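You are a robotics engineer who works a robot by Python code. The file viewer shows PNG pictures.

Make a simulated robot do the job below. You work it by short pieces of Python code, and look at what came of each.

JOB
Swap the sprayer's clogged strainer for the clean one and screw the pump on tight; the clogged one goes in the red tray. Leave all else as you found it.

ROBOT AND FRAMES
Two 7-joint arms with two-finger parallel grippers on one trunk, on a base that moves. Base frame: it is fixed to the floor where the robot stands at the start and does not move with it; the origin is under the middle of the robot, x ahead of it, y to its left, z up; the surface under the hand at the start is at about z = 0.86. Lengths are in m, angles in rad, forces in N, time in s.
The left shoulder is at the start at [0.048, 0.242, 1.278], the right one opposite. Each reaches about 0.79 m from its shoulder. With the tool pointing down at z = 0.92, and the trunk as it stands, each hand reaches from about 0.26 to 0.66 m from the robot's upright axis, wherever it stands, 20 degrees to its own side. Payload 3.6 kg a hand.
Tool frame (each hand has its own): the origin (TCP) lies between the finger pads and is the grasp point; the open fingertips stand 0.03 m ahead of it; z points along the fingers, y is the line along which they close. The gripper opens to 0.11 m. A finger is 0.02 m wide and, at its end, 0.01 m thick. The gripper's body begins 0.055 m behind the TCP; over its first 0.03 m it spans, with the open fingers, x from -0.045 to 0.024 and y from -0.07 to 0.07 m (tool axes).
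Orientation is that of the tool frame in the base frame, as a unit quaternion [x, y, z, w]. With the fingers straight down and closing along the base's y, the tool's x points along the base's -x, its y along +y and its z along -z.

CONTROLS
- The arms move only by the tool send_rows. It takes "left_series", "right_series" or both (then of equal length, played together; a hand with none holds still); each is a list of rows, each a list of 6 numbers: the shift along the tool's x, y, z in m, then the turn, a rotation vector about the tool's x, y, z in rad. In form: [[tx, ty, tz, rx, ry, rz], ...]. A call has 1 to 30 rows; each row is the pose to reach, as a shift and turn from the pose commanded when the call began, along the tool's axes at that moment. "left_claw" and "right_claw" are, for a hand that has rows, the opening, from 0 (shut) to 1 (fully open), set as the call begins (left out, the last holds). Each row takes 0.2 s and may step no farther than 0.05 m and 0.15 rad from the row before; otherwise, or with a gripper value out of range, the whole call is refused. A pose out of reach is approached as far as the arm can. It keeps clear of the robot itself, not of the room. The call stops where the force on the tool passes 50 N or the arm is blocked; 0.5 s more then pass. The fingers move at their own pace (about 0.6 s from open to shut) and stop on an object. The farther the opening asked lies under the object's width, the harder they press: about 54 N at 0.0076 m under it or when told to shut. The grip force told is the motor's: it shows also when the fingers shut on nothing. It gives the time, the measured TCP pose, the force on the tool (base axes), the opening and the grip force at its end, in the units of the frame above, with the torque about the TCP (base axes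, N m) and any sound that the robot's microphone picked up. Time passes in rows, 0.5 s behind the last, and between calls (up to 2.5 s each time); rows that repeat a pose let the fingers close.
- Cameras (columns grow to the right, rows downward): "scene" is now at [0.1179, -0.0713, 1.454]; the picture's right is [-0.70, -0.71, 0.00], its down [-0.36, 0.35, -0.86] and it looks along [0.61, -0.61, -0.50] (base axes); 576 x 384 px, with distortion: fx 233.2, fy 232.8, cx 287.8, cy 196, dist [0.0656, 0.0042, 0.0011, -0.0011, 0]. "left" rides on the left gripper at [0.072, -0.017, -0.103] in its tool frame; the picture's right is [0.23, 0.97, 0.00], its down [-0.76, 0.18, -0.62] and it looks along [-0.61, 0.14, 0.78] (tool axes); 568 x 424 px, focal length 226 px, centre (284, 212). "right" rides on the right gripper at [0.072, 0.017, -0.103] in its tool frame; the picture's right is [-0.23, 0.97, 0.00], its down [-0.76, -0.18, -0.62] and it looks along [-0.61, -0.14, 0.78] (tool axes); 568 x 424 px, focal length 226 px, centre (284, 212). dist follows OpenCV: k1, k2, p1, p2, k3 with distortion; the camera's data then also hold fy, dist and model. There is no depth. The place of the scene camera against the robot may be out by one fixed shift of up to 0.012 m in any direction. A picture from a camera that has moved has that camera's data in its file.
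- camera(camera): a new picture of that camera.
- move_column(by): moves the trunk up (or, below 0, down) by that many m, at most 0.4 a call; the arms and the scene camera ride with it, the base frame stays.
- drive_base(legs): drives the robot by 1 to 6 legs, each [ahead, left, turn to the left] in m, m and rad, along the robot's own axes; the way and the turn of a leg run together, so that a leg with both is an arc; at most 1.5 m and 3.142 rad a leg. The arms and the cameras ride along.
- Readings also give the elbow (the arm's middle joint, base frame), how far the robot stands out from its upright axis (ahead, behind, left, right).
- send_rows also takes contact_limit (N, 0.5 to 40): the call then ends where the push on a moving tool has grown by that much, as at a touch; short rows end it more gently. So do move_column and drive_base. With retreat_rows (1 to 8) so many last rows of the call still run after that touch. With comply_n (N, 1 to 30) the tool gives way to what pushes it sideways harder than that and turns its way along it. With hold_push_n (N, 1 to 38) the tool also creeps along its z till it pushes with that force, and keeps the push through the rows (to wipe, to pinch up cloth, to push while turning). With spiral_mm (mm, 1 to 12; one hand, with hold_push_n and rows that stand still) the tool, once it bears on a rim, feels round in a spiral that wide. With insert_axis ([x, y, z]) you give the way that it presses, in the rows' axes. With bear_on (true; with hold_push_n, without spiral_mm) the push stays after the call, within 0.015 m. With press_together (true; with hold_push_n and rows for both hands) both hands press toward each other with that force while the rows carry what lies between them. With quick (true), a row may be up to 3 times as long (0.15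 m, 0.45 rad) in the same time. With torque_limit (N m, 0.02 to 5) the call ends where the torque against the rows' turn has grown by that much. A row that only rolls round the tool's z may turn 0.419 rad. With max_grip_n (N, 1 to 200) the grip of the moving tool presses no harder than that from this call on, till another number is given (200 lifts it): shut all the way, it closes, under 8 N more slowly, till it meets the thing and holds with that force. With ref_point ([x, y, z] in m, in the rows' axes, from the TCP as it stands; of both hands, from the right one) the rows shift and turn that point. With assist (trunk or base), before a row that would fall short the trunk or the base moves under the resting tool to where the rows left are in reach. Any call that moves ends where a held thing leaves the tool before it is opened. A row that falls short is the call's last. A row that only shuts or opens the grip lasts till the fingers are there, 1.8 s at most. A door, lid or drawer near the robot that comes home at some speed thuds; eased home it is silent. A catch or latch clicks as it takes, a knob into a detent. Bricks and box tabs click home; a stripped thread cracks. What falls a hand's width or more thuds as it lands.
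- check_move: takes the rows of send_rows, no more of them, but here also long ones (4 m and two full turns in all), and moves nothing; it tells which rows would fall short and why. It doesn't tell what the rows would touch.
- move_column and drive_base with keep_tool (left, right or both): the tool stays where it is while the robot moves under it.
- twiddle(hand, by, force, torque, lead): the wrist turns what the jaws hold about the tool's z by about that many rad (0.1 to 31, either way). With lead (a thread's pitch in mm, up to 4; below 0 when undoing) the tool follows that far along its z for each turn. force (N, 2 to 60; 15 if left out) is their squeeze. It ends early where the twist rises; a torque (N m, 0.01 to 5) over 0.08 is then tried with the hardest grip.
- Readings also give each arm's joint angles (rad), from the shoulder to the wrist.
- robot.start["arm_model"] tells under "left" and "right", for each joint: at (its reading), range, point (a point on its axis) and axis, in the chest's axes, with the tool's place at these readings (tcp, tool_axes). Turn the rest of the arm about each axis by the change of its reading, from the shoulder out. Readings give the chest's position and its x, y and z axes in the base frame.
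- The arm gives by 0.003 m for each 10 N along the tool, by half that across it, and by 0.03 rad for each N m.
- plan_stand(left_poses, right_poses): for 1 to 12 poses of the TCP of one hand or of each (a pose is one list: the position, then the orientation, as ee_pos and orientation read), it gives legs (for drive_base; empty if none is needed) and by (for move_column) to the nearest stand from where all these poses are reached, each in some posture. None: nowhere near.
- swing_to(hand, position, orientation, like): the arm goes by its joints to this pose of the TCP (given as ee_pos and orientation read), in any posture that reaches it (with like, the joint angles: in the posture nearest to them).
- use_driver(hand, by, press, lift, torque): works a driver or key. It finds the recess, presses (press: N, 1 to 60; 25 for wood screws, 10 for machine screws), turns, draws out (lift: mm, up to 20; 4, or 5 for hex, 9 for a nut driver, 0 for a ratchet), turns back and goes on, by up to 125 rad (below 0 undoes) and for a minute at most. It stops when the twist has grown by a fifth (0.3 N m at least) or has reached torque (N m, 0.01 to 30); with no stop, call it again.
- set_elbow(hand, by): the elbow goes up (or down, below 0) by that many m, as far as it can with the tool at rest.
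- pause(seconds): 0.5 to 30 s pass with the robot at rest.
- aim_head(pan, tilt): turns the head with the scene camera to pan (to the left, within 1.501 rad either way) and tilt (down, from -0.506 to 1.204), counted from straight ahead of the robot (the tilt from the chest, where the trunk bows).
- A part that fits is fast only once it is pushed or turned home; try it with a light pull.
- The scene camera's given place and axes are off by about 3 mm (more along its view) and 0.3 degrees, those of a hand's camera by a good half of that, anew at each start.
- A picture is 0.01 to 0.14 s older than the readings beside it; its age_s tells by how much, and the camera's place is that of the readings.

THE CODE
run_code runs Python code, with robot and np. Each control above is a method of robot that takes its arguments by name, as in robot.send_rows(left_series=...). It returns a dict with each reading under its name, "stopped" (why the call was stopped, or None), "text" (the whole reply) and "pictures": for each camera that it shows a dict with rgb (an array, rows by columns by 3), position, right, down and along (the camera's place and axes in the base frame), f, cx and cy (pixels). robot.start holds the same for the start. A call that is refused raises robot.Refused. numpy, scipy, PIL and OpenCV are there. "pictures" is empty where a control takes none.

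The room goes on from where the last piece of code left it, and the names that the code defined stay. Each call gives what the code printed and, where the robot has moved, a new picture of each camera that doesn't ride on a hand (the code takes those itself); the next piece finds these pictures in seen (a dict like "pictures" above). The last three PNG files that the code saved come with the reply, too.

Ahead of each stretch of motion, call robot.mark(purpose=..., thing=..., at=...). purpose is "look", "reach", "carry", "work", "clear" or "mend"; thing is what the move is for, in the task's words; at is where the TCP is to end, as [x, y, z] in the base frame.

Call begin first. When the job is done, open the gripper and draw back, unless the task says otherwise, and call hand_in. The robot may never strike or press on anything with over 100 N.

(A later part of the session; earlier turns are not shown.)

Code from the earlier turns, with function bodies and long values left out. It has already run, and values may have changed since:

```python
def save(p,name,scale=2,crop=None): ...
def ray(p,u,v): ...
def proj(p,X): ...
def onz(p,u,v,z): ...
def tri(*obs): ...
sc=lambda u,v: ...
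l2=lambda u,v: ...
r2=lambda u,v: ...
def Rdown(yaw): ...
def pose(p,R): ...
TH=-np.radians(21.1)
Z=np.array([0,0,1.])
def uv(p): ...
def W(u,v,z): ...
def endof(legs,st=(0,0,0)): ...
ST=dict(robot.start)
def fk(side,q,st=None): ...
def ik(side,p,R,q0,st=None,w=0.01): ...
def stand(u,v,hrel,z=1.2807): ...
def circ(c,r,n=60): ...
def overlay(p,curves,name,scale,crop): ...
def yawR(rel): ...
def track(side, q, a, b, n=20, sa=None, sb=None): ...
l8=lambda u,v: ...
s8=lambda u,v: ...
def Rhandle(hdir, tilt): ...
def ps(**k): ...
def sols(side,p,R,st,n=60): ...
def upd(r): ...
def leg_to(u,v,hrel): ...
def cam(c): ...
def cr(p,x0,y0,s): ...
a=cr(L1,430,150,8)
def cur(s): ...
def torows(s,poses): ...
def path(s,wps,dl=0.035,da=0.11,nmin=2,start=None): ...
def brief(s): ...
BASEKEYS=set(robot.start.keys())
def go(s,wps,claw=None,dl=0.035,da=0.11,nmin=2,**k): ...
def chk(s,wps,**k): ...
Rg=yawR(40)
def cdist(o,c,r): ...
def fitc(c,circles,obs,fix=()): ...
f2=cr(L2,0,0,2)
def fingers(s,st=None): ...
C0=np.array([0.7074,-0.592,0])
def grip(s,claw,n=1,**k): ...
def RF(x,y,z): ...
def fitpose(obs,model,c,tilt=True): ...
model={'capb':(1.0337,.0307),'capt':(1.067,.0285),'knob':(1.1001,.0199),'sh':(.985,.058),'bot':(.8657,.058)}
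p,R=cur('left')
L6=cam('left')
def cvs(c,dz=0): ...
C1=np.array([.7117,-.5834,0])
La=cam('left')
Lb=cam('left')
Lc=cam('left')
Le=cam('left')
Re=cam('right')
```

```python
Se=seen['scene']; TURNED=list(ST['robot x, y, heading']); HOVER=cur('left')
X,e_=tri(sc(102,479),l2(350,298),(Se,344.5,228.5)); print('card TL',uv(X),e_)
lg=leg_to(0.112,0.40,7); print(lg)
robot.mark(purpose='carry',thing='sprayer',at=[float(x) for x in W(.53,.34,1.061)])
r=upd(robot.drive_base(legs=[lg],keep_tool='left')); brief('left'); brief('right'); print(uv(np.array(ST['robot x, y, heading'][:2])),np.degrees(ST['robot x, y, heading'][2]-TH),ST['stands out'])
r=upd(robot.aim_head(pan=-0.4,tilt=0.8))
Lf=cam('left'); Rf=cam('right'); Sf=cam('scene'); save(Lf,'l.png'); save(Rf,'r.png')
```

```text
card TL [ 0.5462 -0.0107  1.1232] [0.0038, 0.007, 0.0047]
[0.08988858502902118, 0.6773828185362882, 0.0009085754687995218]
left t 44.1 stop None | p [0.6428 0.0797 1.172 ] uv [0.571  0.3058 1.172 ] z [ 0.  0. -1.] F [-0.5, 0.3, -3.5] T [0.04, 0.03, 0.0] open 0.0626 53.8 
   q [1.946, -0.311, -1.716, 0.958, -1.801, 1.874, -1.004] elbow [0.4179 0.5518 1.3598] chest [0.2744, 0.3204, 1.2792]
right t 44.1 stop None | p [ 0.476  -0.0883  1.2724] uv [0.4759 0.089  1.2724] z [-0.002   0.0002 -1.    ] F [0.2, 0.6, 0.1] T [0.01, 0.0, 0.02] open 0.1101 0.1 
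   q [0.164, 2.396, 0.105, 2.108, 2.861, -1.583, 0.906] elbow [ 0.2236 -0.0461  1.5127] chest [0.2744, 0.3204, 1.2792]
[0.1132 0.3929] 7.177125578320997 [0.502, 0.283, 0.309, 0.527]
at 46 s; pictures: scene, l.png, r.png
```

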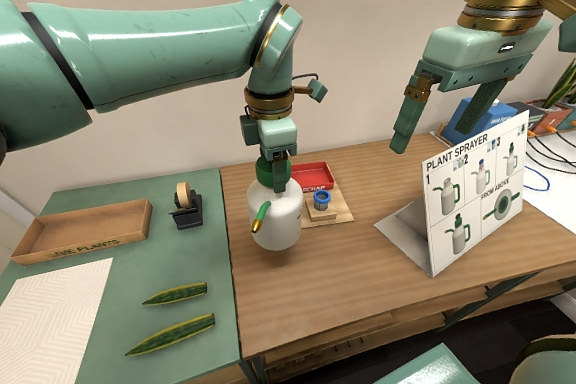

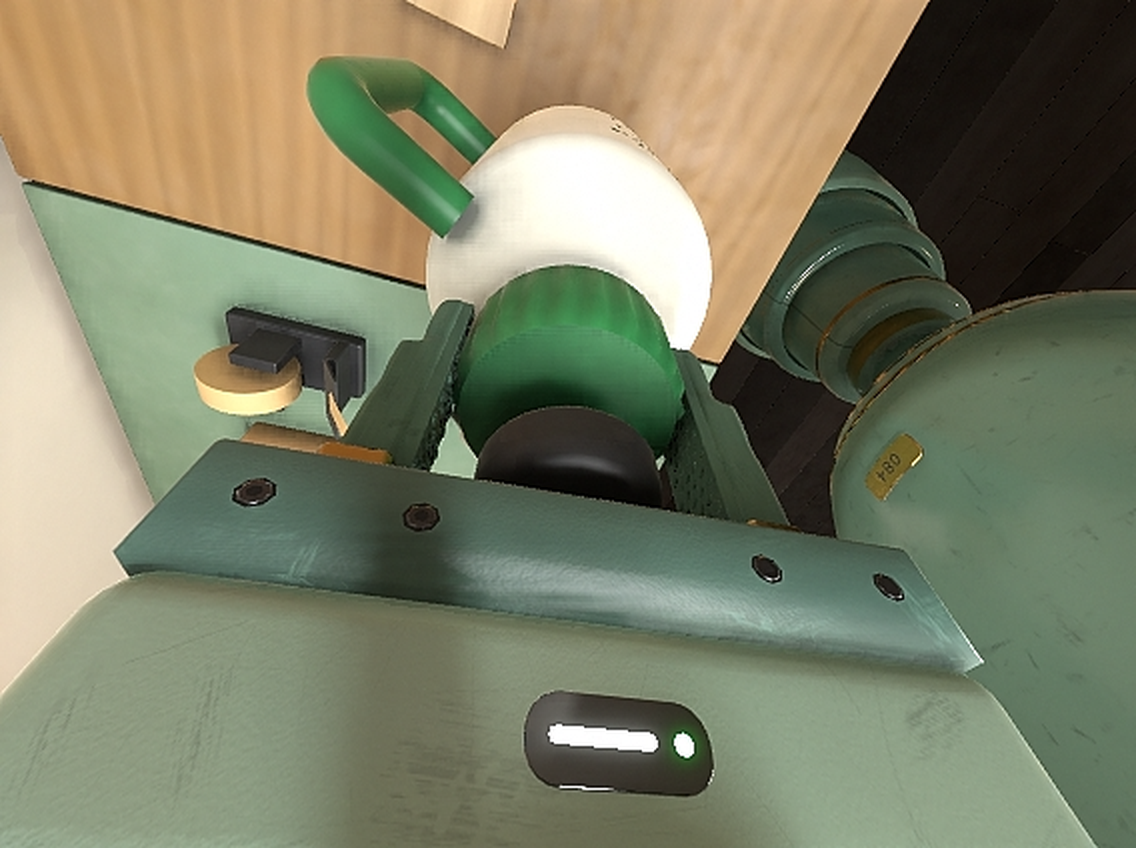

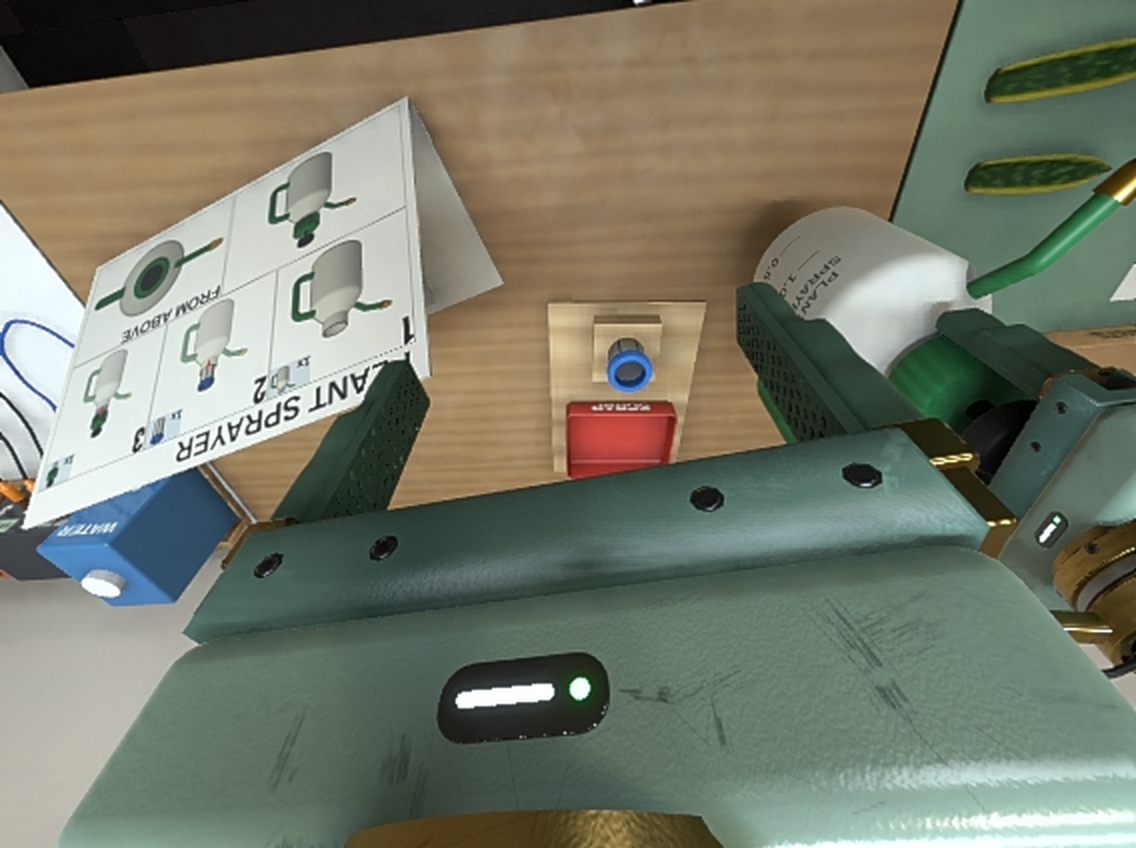

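```python
# handle: fit a U shape in its vertical plane from L1, L2 (home pose)
def hplane(o,c,ang):
    O,D=ray(*o); n=np.array([-np.sin(ang),np.cos(ang),0]); t=np.dot(np.r_[c[:2],0]-O,n)/np.dot(D,n); X=O+t*D
    return np.round([np.dot(X[:2]-c[:2],[np.cos(ang),np.sin(ang)]),X[2]],4)
for z in (.995,1.0):
    q1=onz(*f2(483,145),z); q2=onz(*f2(412,75),z); print(np.degrees(np.arctan2(*(q2-C0)[[1,0]])),np.degrees(np.arctan2(*(q1-C0)[[1,0]])))
q=onz(*f2(708,378),1.036); print('nozzle',np.degrees(np.arctan2(*(q-C0)[[1,0]])))
ang=np.radians(-93)
for o in [a(398,562),a(290,612),a(205,600),a(155,540),a(105,470),a(130,425),a(195,398)]: print(hplane(o,C0,ang))
CW=W(.53,.335,0)
for hd,tl in [(-115,25),(-115,35),(-105,30)]:
    Rh,h=Rhandle(hd,tl); p=CW+h*.108+.955*Z; print(hd,tl)
    chk('right',[(p-Rh.apply(Z)*.07,Rh),(p,Rh)])
    for m,q,e_ in sols('right',p,Rh,ST,24):
        if m>.1: print('  ',round(m,2),np.round(q,2),e_)
```

```text
-100.5361682425297 -99.95153969950675
-101.16692967898169 -101.03902769763585
nozzle 80.20346545940755
[0.0518 0.9963]
[0.0849 0.9929]
[0.1018 0.9721]
[0.101  0.9394]
[0.0979 0.8999]
[0.0812 0.888 ]
[0.0593 0.8937]
-115 25
24 every row is in reach
   0.26 [-0.12 -0.14  0.48  2.14  1.79 -2.04  2.58] [0.1497 0.1849 0.9685]
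   0.37 [-0.25  0.19  0.26  2.14  1.73 -1.57  2.5 ] [0.1275 0.0857 0.9798]
   0.37 [-0.28  0.35  0.16  2.14 -2.18  1.35 -1.43] [0.128  0.0389 0.9952]
   0.37 [-0.27  0.88 -0.19  2.14 -1.77  0.67 -1.13] [ 0.1762 -0.0819  1.0781]
   0.33 [ 0.34  1.29 -1.06  2.14  2.53 -0.09  1.48] [ 0.2675 -0.1268  1.1762]
   0.37 [ 0.52  1.31 -1.26  2.14  0.16  0.07 -2.49] [ 0.2784 -0.127   1.1862]
   0.37 [ 0.97  1.32 -1.77  2.14 -1.92 -0.17 -0.23] [ 0.3033 -0.1243  1.2081]
   0.3 [ 1.16  1.31 -1.99  2.14  1.25  0.23  2.7 ] [ 0.3146 -0.1217  1.2176]
   0.37 [ 1.19  1.3  -2.01  2.14 -1.77 -0.24 -0.33] [ 0.316  -0.1213  1.2188]
-115 35
24 every row is in reach
   0.3 [-0.23  0.35  0.14  2.22 -2.45  1.52 -1.32] [0.1438 0.0404 0.9917]
   0.3 [-0.23  0.41  0.1   2.22 -2.41  1.45 -1.26] [0.1457 0.0249 0.9983]
   0.24 [-0.17  0.98 -0.29  2.22  1.44 -0.75  2.77] [ 0.2044 -0.096   1.0966]
   0.3 [-0.09  1.09 -0.42  2.22 -2.07  0.62 -0.66] [ 0.223  -0.1098  1.1205]
   0.3 [ 0.58  1.32 -1.24  2.22 -2.22  0.25 -0.14] [ 0.2841 -0.1266  1.1909]
   0.22 [ 0.97  1.33 -1.67  2.22  0.67 -0.16 -2.78] [ 0.3034 -0.125   1.2112]
   0.3 [ 1.27  1.31 -2.01  2.22  0.08 -0.13 -2.17] [ 0.3193 -0.1215  1.2271]
   0.3 [ 1.34  1.3  -2.09  2.22 -0.11 -0.13 -1.96] [ 0.3239 -0.1201  1.2317]
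   0.21 [ 1.46  1.28 -2.23  2.22  2.65  0.15  1.44] [ 0.3318 -0.1173  1.2393]
-105 30
23 every row is in reach
   0.38 [-0.07  0.22  0.26  2.04 -2.48  1.88 -1.73] [0.1802 0.0823 0.9745]
   0.46 [-0.09  0.28  0.22  2.04 -2.4   1.79 -1.67] [0.1788 0.0651 0.9795]
   0.47 [-0.12  0.48  0.09  2.04  1.84 -1.51  2.52] [0.1804 0.0114 1.0019]
   0.48 [-0.09  0.89 -0.22  2.04 -1.76  0.97 -1.3 ] [ 0.2131 -0.0783  1.0749]
   0.47 [ 0.26  1.21 -0.78  2.04  2.1  -0.52  2.09] [ 0.2679 -0.1182  1.1549]
   0.47 [ 0.43  1.26 -0.99  2.04  2.2  -0.44  1.98] [ 0.2808 -0.121   1.1714]
   0.48 [ 0.51  1.27 -1.09  2.04 -1.1   0.41 -1.42] [ 0.2857 -0.1216  1.1774]
   0.48 [ 0.78  1.3  -1.41  2.04 -0.87  0.33 -1.57] [ 0.3011 -0.1219  1.1957]
   0.47 [ 1.09  1.29 -1.77  2.04 -0.53  0.27 -1.84] [ 0.3174 -0.1197  1.2142]
   0.47 [ 1.26  1.28 -1.96  2.04 -0.28  0.25 -2.06] [ 0.3269 -0.1173  1.2246]
   0.47 [ 1.32  1.27 -2.03  2.04 -0.19  0.25 -2.14] [ 0.3302 -0.1163  1.2282]
at 46 s; pictures: scene
```

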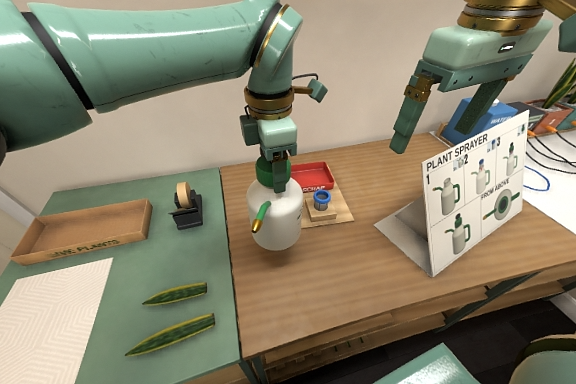

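```python
ang=np.radians(-100)
for o in [a(398,562),a(290,612),a(205,600),a(155,540),a(105,470),a(130,425),a(195,398)]: print(hplane(o,C0,ang),end=' ')
def yawof(R): x=-R.apply([1,0,0]); return np.degrees(np.arctan2(x[1],x[0])-TH)
p,R=cur('left'); ff=cr(Lf,0,0,2)
dirs=[np.degrees(np.arctan2(*(onz(*o,p[2]-1.061+.997)-p)[[1,0]])-TH)-yawof(R) for o in (ff(458,218),ff(370,135))]; print(dirs)
HOFF=np.mean(dirs)
CARD=np.array([W(*(np.array([.409,-.05,.86])+s*np.array([.137,.04,.263])+t*np.array([.118,-.405,0]))) for s in np.linspace(0,1,20) for t in np.linspace(0,1,20)])
TP=np.array([[x,y,z] for x in(-.045,.03) for y in(-.085,0,.085) for z in(-.055,-.11)]+[[0,.065,.03],[0,-.065,.03],[.095,0,-.11]]+[[.05*np.cos(t),.05*np.sin(t),z] for t in np.arange(8)*np.pi/4 for z in(-.15,-.22)])
def clear(poses): return min(np.min(np.linalg.norm((p+R.apply(TP))[:,None]-CARD[None],axis=2)) for p,R in poses)
def resample(s,wps,n,**k):
    return path(s,wps,nmin=n,**k)
HD=-115; YW=HD-HOFF; Rw=yawR(YW); Rh,h=Rhandle(HD,28); PH=CW+h*.108+.945*Z; PRE=PH-Rh.apply(Z)*.075
wr=[(PRE,Rh)]; wl=[(CW+1.10*Z,yawR(YW+15)),(CW+1.07*Z,Rw)]
pr=path('right',wr); pl=resample('left',wl,len(pr)); pr=resample('right',wr,len(pl))
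print(len(pl),len(pr),clear(pr),YW); m=robot.check_move(left_series=torows('left',pl),right_series=torows('right',pr))['text']; print(m)
if 'every row' in m and clear(pr)>.04 and abs(HOFF+119)<8:
    robot.mark(purpose='carry',thing='sprayer',at=[float(x) for x in CW+1.061*Z])
    upd(robot.send_rows(left_series=torows('left',pl),right_series=torows('right',pr),right_claw=0.5)); brief('left'); brief('right')
    go('left',[(CW+1.056*Z,Rw)],dl=.004,contact_limit=3)
    Rg1=cam('right'); Lg=cam('left'); save(Rg1,'r.png'); save(Lg,'l.png')
```

```text
[0.0525 1.0008] [0.0855 1.0003] [0.1022 0.9813] [0.1014 0.9492] [0.0984 0.9101] [0.0819 0.8967] [0.06 0.9 ] [np.float64(-116.77396610912373), np.float64(-119.05113286299775)]
22 22 0.056135776262584744 2.9125494860607404
every row is in reach
left t 52.1 stop None | p [0.6161 0.1225 1.0706] uv [0.5307 0.3361 1.0706] z [ 0.0003  0.002  -1.    ] F [-0.5, 0.7, -2.6] T [0.04, 0.03, 0.03] open 0.0626 54.1 
   q [1.822, -0.155, -1.838, 1.354, -1.803, 1.585, -2.225] elbow [0.4357 0.6033 1.3225] chest [0.2729, 0.3193, 1.2799]
right t 52.1 stop None | p [0.4891 0.0032 0.9807] uv [0.4552 0.1791 0.9807] z [ 0.6381  0.6094 -0.4706] F [0.7, 0.5, 0.5] T [0.01, 0.03, 0.0] open 0.0546 0.0 
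   q [-0.487, 0.62, 0.29, 2.238, 1.878, -1.187, 2.429] elbow [ 0.1018 -0.0404  1.0537] chest [0.2729, 0.3193, 1.2799]
left t 53.6 stop stopped in row 5 (left hand): the force on the tool changed by as much as was asked; the commanded pose now lies on the row's line, as far along as the tool got | p [0.6143 0.1214 1.0606] uv [0.5294 0.3344 1.0606] z [-0.0026 -0.0036 -1.    ] F [-0.2, 0.8, -1.8] T [0.01, -0.08, 0.01] open 0.0626 53.8 
   q [1.803, -0.152, -1.845, 1.361, -1.812, 1.562, -2.218] elbow [0.4363 0.6024 1.3145] chest [0.2728, 0.3194, 1.2798]
{"left joints allow a turn about the tool's z of": [0.698, -5.585], 'stopped in row 5 (left hand)': "the force on the tool changed by as much as was asked; the commanded pose now lies on the row's line, as far along as the tool got"}
at 54 s; pictures: scene, r.png, l.png
```

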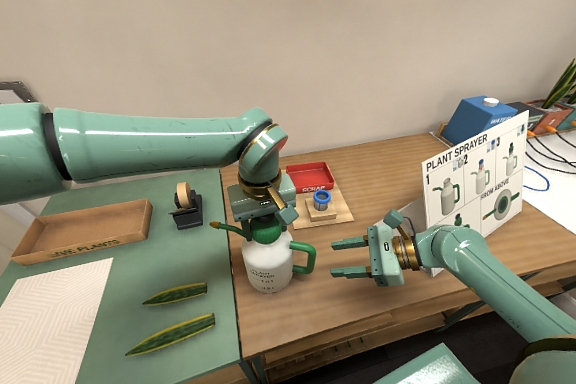

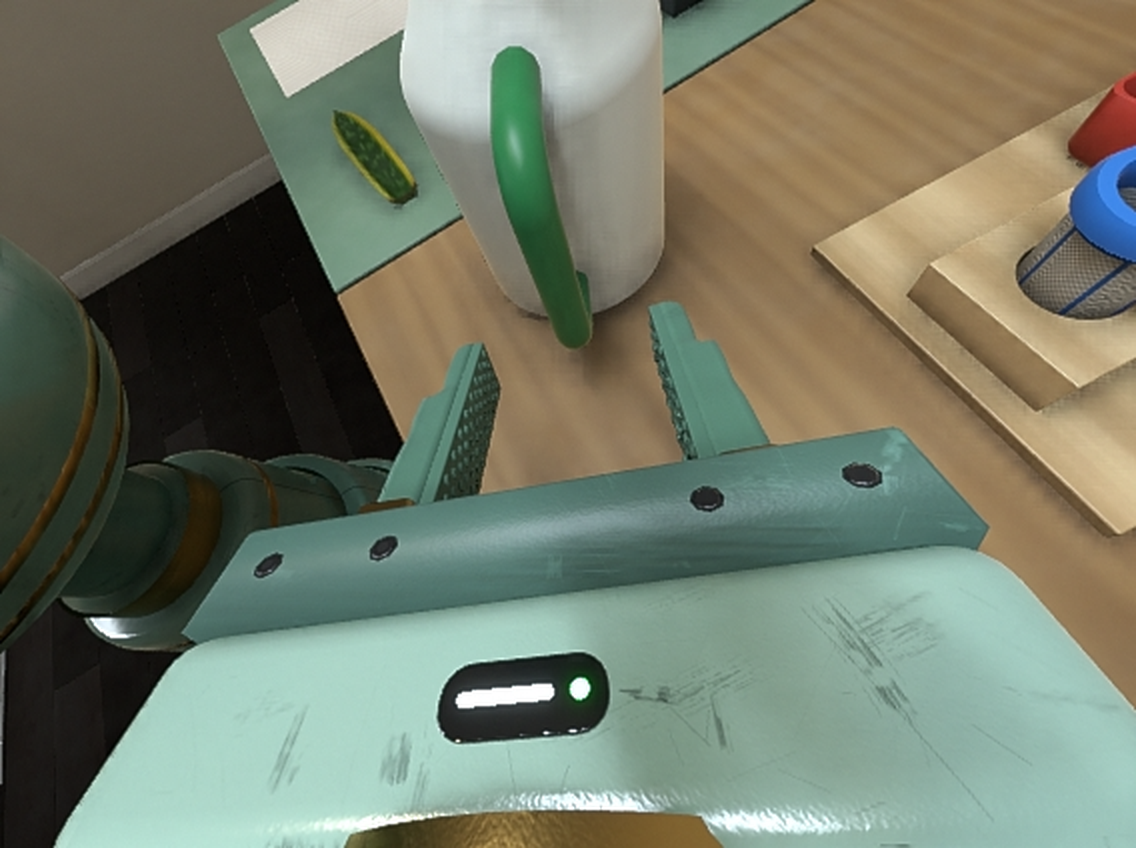

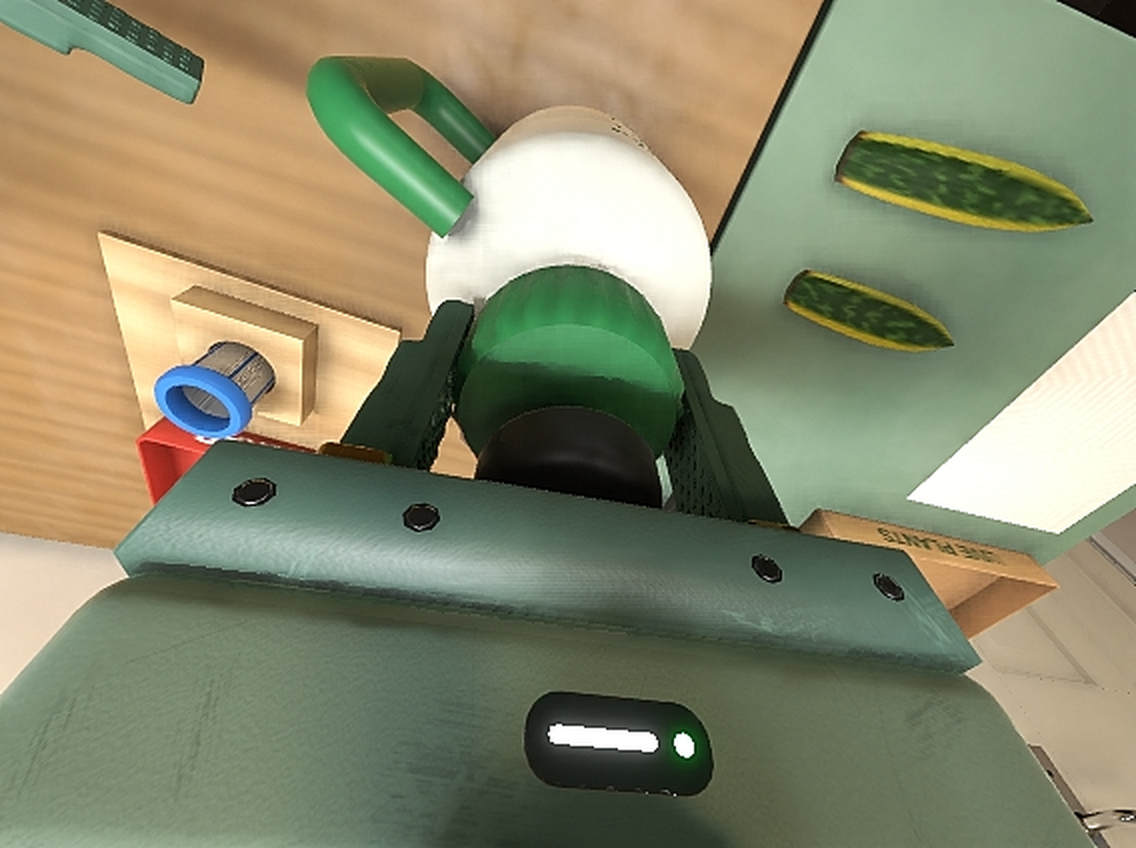

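```python
pc,Rc=cur('left'); CW=np.r_[pc[:2],0]
rg=cr(Rg1,0,0,2)
def oncyl(o,c,r):
    O,D=ray(*o); a_=D[:2]@D[:2]; b_=2*D[:2]@(O-c)[:2]; c_=(O-c)[:2]@(O-c)[:2]-r*r; t=(-b_-np.sqrt(b_*b_-4*a_*c_))/2/a_; return O+t*D
an=[]
for o in [rg(527,200),rg(543,250),rg(560,300)]:
    X=oncyl(o,CW,.101); an.append(np.degrees(np.arctan2(*(X-CW)[[1,0]])-TH)); print(X,an[-1])
HD=float(np.mean(an)); Rh,h=Rhandle(HD,28); PH=CW+h*.108+.948*Z
robot.mark(purpose='reach',thing="sprayer's handle",at=[float(x) for x in PH])
go('right',[(PH,Rh)],claw=0.36,dl=.02)
Rg2=cam('right'); overlay(Rg2,fingers('right')+[np.array([CW+h*.101+z*Z for z in(.91,.985)])],'r.png',2,(0,0,568,424))
```

```text
[0.5377 0.0555 0.9872] -118.1845951302785
[0.5375 0.0558 0.9647] -118.4025132351993
[0.5374 0.0559 0.935 ] -118.4521417731084
right t 55.0 stop None | p [0.5342 0.0517 0.9482] uv [0.4798 0.2405 0.9482] z [ 0.668   0.5787 -0.4677] F [-0.2, -0.4, -0.3] T [-0.02, 0.0, 0.01] open 0.0399 0.0 
   q [-0.33, 0.476, 0.059, 2.185, 1.571, -1.124, 2.525] elbow [0.1266 0.0069 1.0117] chest [0.2729, 0.3193, 1.2798]
{"right joints allow a turn about the tool's z of": [0.349, -5.411]}
at 55 s; pictures: scene, r.png
```

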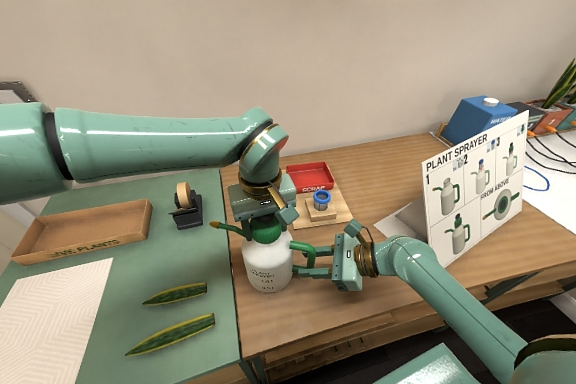

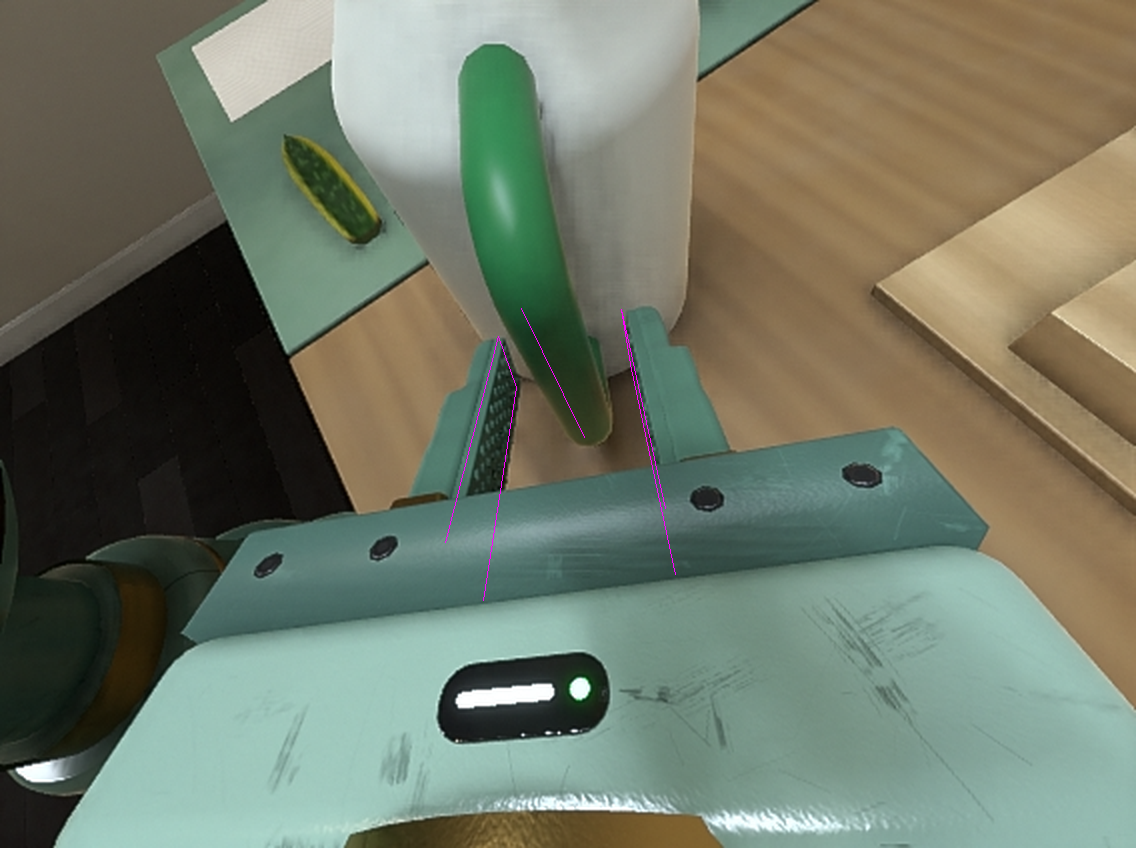

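```python
Lg2=cam('left'); 
overlay(Lg2,fingers('right')+[np.array([CW+h*r_+z*Z for r_,z in[(.055,.9),(.101,.9),(.101,1.0),(.05,1.0)]])],'l.png',6,(90,0,270,130))
overlay(Rg2,fingers('right')+[np.array([CW+h*r_+z*Z for r_,z in[(.055,.9),(.101,.9),(.101,1.0),(.05,1.0)]])],'r.png',4,(180,0,380,260))
```

```text
at 55 s; pictures: l.png, r.png
```

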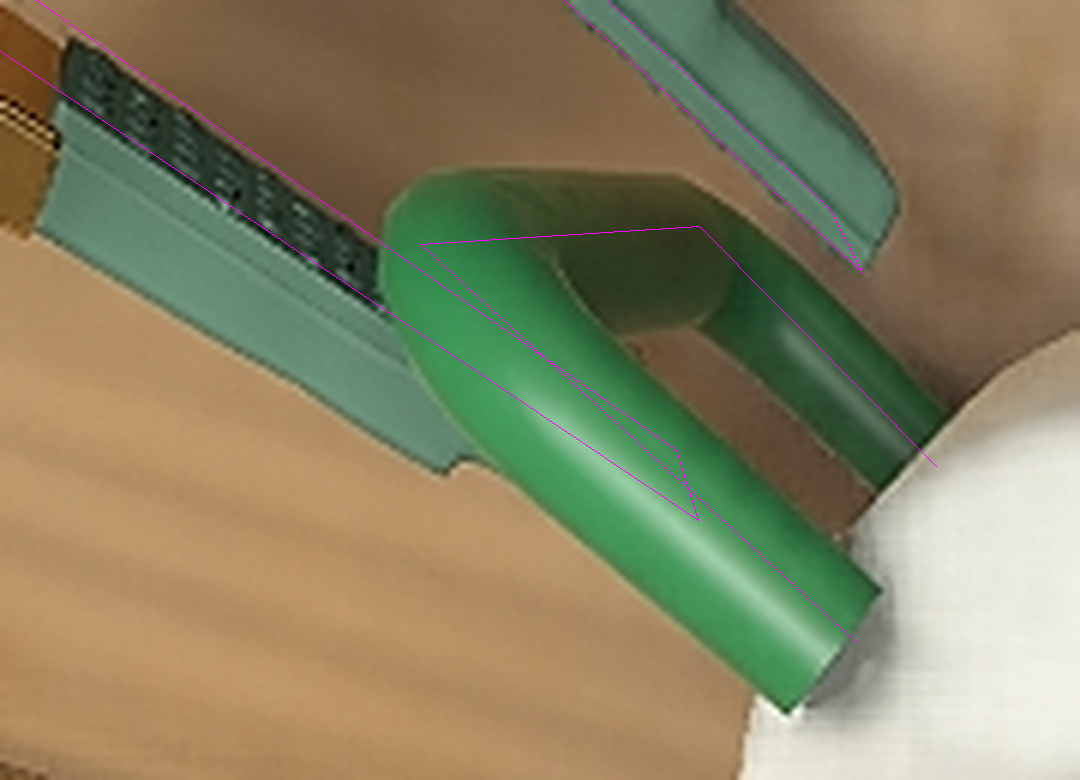

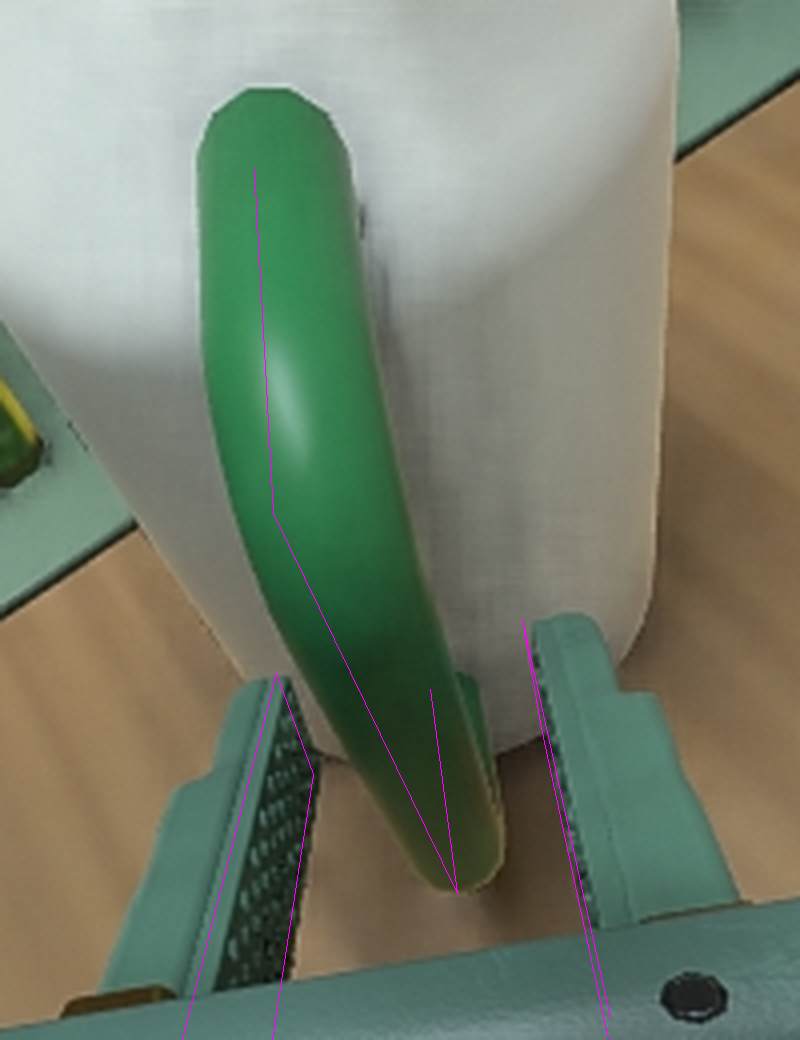

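```python
def rows(s,rw,claw=None,**k):
    a={s+'_series':[[float(x) for x in r] for r in rw]}
    if claw is not None: a[s+'_claw']=claw
    r=upd(robot.send_rows(**a,**k)); brief(s); print({k:v for k,v in r.items() if k not in BASEKEYS}); return r
rows('right',[[0,.002,0,0,0,0]]*2,claw=0.0); brief('left')
HGRASP=cur('right'); CAP0=cur('left')
robot.mark(purpose='work',thing='pump',at=[float(x) for x in CW+1.065*Z])
LEAD=.0035
def screw(angs): return [[0,0,a_*LEAD/(2*np.pi),0,0,a_] for a_ in angs]
if .012<ST['right_opening']<.022:
    rows('left',screw(-np.cumsum([.04,.07,.1,.14,.18,.2,.2,.15]))); brief('right')
Lh=cam('left'); save(Lh,'l.png')
```

```text
right t 55.6 stop None | p [0.5355 0.051  0.9484] uv [0.4812 0.2404 0.9484] z [ 0.669   0.5788 -0.4663] F [-0.7, 2.1, 1.0] T [-0.06, -0.08, 0.07] open 0.0174 53.1 
   q [-0.325, 0.48, 0.058, 2.18, 1.576, -1.126, 2.522] elbow [0.1264 0.0035 1.0125] chest [0.2729, 0.3193, 1.2798]
{"right joints allow a turn about the tool's z of": [0.349, -5.411]}
left t 55.6 stop None | p [0.616  0.1209 1.0606] uv [0.5312 0.3346 1.0606] z [ 0.002  -0.0003 -1.    ] F [0.2, -2.0, -2.6] T [0.03, -0.17, 0.13] open 0.0626 54.0 
   q [1.803, -0.157, -1.847, 1.356, -1.813, 1.562, -2.217] elbow [0.4363 0.6018 1.3167] chest [0.2729, 0.3193, 1.2798]
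left t 57.5 stop None | p [0.6133 0.1221 1.0605] uv [0.5282 0.3347 1.0605] z [-0.0045  0.0004 -1.    ] F [-4.0, 0.4, -1.9] T [0.2, -0.14, -0.04] open 0.0626 53.6 
   q [1.768, -0.147, -1.803, 1.36, -1.876, 1.618, -1.152] elbow [0.4374 0.6057 1.3066] chest [0.2728, 0.3195, 1.2798]
{"left joints allow a turn about the tool's z of": [1.745, -4.538]}
right t 57.5 stop None | p [0.5366 0.0508 0.9483] uv [0.4823 0.2406 0.9483] z [ 0.6726  0.5715 -0.4701] F [3.2, -0.4, 2.4] T [-0.06, 0.13, -0.2] open 0.0173 54.1 
   q [-0.323, 0.478, 0.058, 2.183, 1.562, -1.126, 2.538] elbow [0.1281 0.0088 1.011 ] chest [0.2728, 0.3195, 1.2798]
at 57 s; pictures: scene, l.png
```

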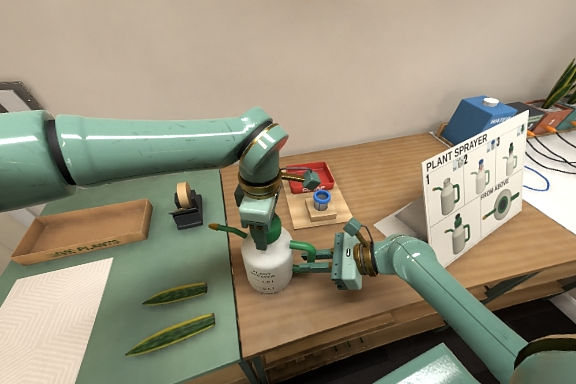

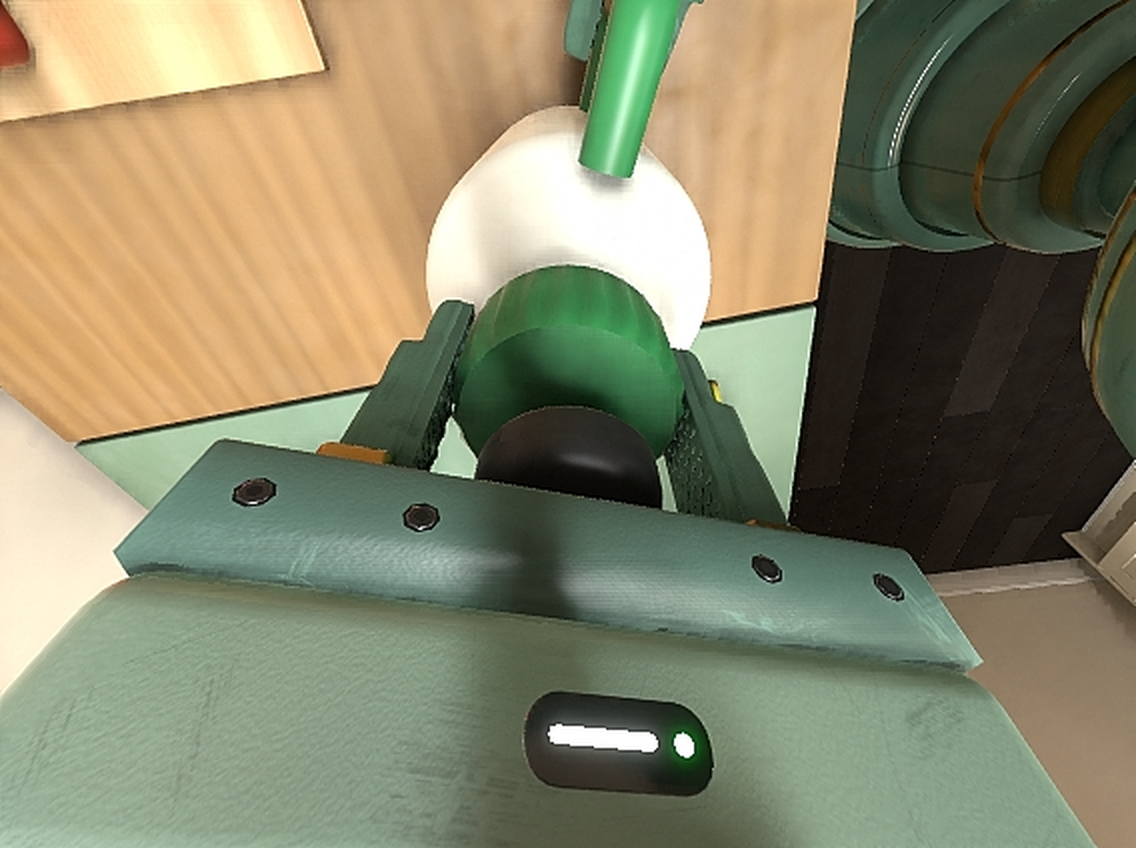

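```python
def ramp(total,step=.33):
    n=max(int(np.ceil(abs(total)/step))+1,2); w=np.ones(n); w[0]=.5; w[-1]=.5
    return np.cumsum(w)/w.sum()*total
rw=screw(ramp(-4.3)); 
for i,r_ in enumerate(rw): r_[2]-=.001*(i+1)/len(rw)
rows('left',rw); brief('right')
Li=cam('left'); Si=cam('scene'); save(np.hstack([x['rgb'][50:290,170:400] for x in(Lg2,Lh,Li)]),'l.png',2.2); save(Si,'s.png',7,(200,170,340,300))
```

```text
left t 60.8 stop None | p [0.6141 0.1213 1.065 ] uv [0.5293 0.3342 1.065 ] z [-0.0021  0.0039 -1.    ] F [-2.1, -0.9, -2.5] T [0.05, 0.03, -0.03] open 0.0626 53.7 
   q [1.424, -0.14, -1.389, 1.356, -2.578, 2.149, 2.869] elbow [0.4345 0.6052 1.2173] chest [0.273, 0.3185, 1.2808]
{"left joints allow a turn about the tool's z of": [6.109, -0.175]}
right t 60.8 stop None | p [0.5365 0.0504 0.9479] uv [0.4824 0.2402 0.9479] z [ 0.6737  0.5743 -0.465 ] F [2.9, -0.1, 2.7] T [0.0, -0.04, -0.18] open 0.0173 53.9 
   q [-0.325, 0.476, 0.059, 2.178, 1.571, -1.122, 2.525] elbow [0.1276 0.0069 1.0141] chest [0.273, 0.3185, 1.2808]
at 61 s; pictures: scene, l.png, s.png
```

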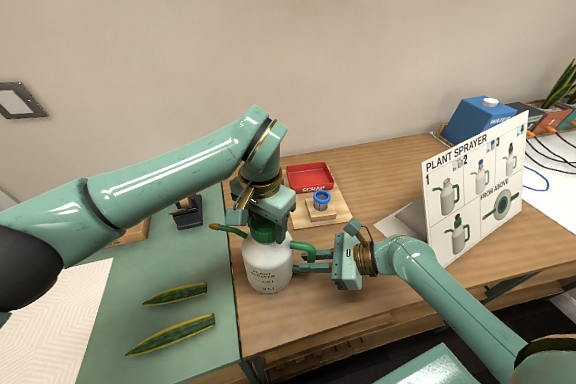

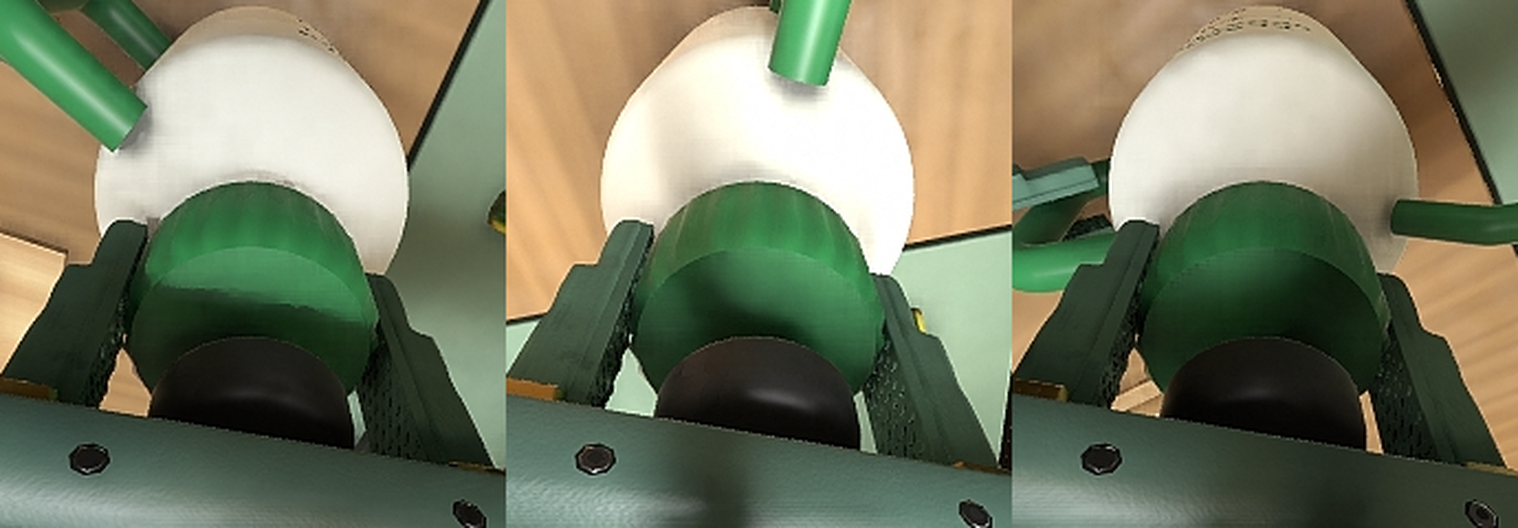

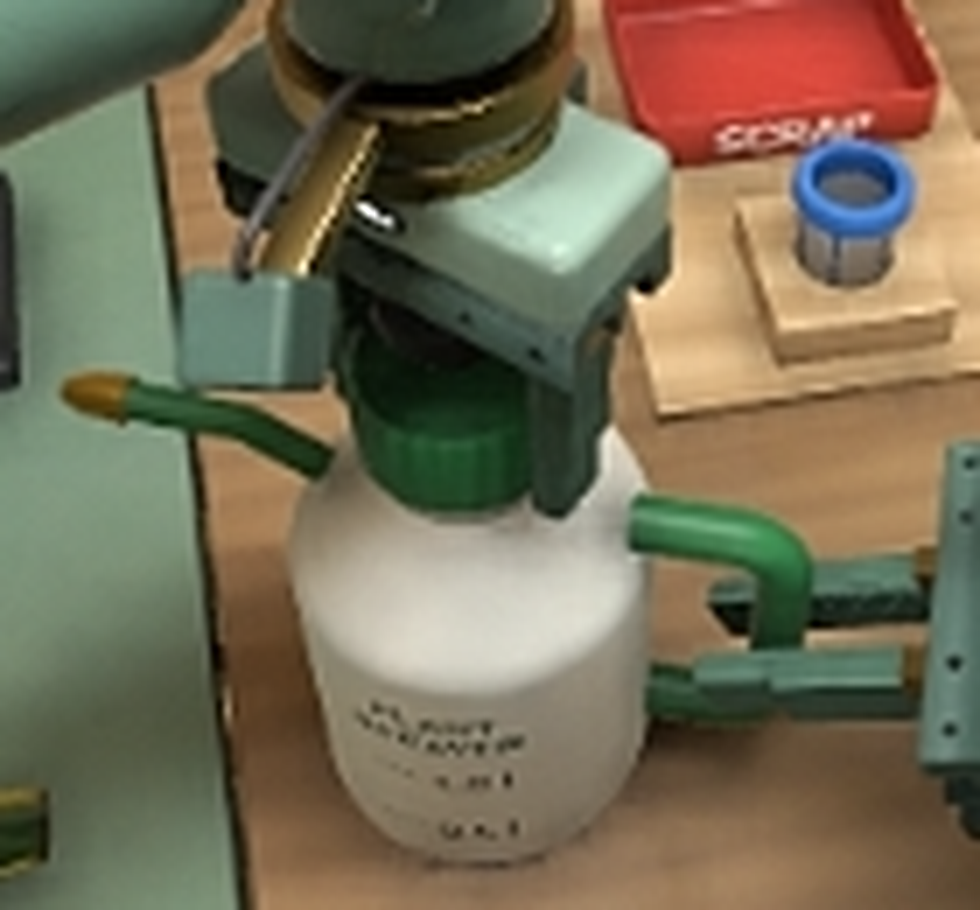

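```python
CAP1=cur('left')
rows('left',[[0,0,-.002*i,0,0,0] for i in range(1,5)],contact_limit=4); brief('right')
Lj=cam('left'); save(np.hstack([x['rgb'][50:290,170:400] for x in(Li,Lj)]),'l.png',2.5)
```

```text
left t 61.8 stop stopped in row 2 (left hand): the force on the tool changed by as much as was asked; the commanded pose now lies on the row's line, as far along as the tool got | p [0.614  0.1216 1.0651] uv [0.5291 0.3345 1.0651] z [-0.0026  0.0067 -1.    ] F [-0.1, 0.0, -2.5] T [0.02, -0.03, 0.01] open 0.0626 53.6 
   q [1.426, -0.141, -1.391, 1.354, -2.576, 2.15, 2.869] elbow [0.4345 0.6052 1.2173] chest [0.2731, 0.3186, 1.2807]
{"left joints allow a turn about the tool's z of": [6.109, -0.175], 'stopped in row 2 (left hand)': "the force on the tool changed by as much as was asked; the commanded pose now lies on the row's line, as far along as the tool got"}
right t 61.8 stop stopped in row 2 (left hand): the force on the tool changed by as much as was asked; the commanded pose now lies on the row's line, as far along as the tool got | p [0.5362 0.0511 0.9479] uv [0.4819 0.2407 0.9479] z [ 0.6745  0.5737 -0.4647] F [1.2, 0.3, 1.0] T [-0.02, -0.06, -0.05] open 0.0173 54.2 
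   q [-0.326, 0.475, 0.058, 2.18, 1.569, -1.121, 2.527] elbow [0.1276 0.0069 1.0141] chest [0.2731, 0.3186, 1.2807]
at 62 s; pictures: scene, l.png
```

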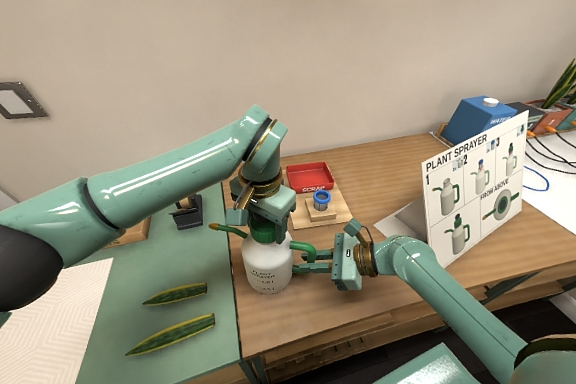

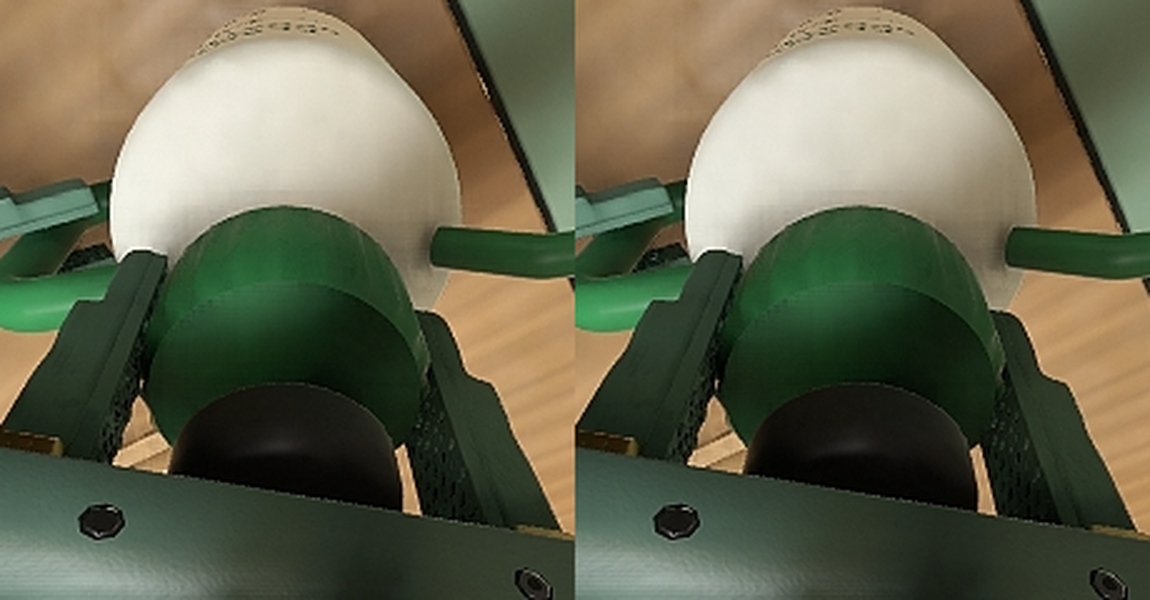

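```python
robot.mark(purpose='work',thing='pump',at=[float(x) for x in CW+1.069*Z])
rows('left',[[0]*6]*2+[[0,0,0,0,0,a_] for a_ in ramp(5.75,.4)],claw=0.71); brief('right')
Lk=cam('left'); p,R=cur('left'); overlay(Lk,cvs(p,.004)[:3]+fingers('left'),'l.png',4,(130,70,440,320))
```

```text
left t 66.0 stop None | p [0.6158 0.1223 1.0647] uv [0.5305 0.3358 1.0647] z [-0.0032 -0.0031 -1.    ] F [-1.2, -1.1, -0.2] T [-0.04, 0.02, 0.03] open 0.0773 0.1 
   q [1.826, -0.157, -1.866, 1.36, -1.77, 1.539, -2.59] elbow [0.4356 0.602  1.3265] chest [0.273, 0.3187, 1.281]
{"left joints allow a turn about the tool's z of": [0.349, -5.934]}
right t 66.0 stop None | p [0.5361 0.0511 0.9479] uv [0.4818 0.2407 0.9479] z [ 0.6745  0.5729 -0.4655] F [-1.1, 0.2, -0.1] T [-0.12, -0.04, 0.03] open 0.0173 53.8 
   q [-0.326, 0.475, 0.058, 2.178, 1.567, -1.121, 2.525] elbow [0.1276 0.0069 1.0141] chest [0.273, 0.3187, 1.281]
at 66 s; pictures: scene, l.png
```

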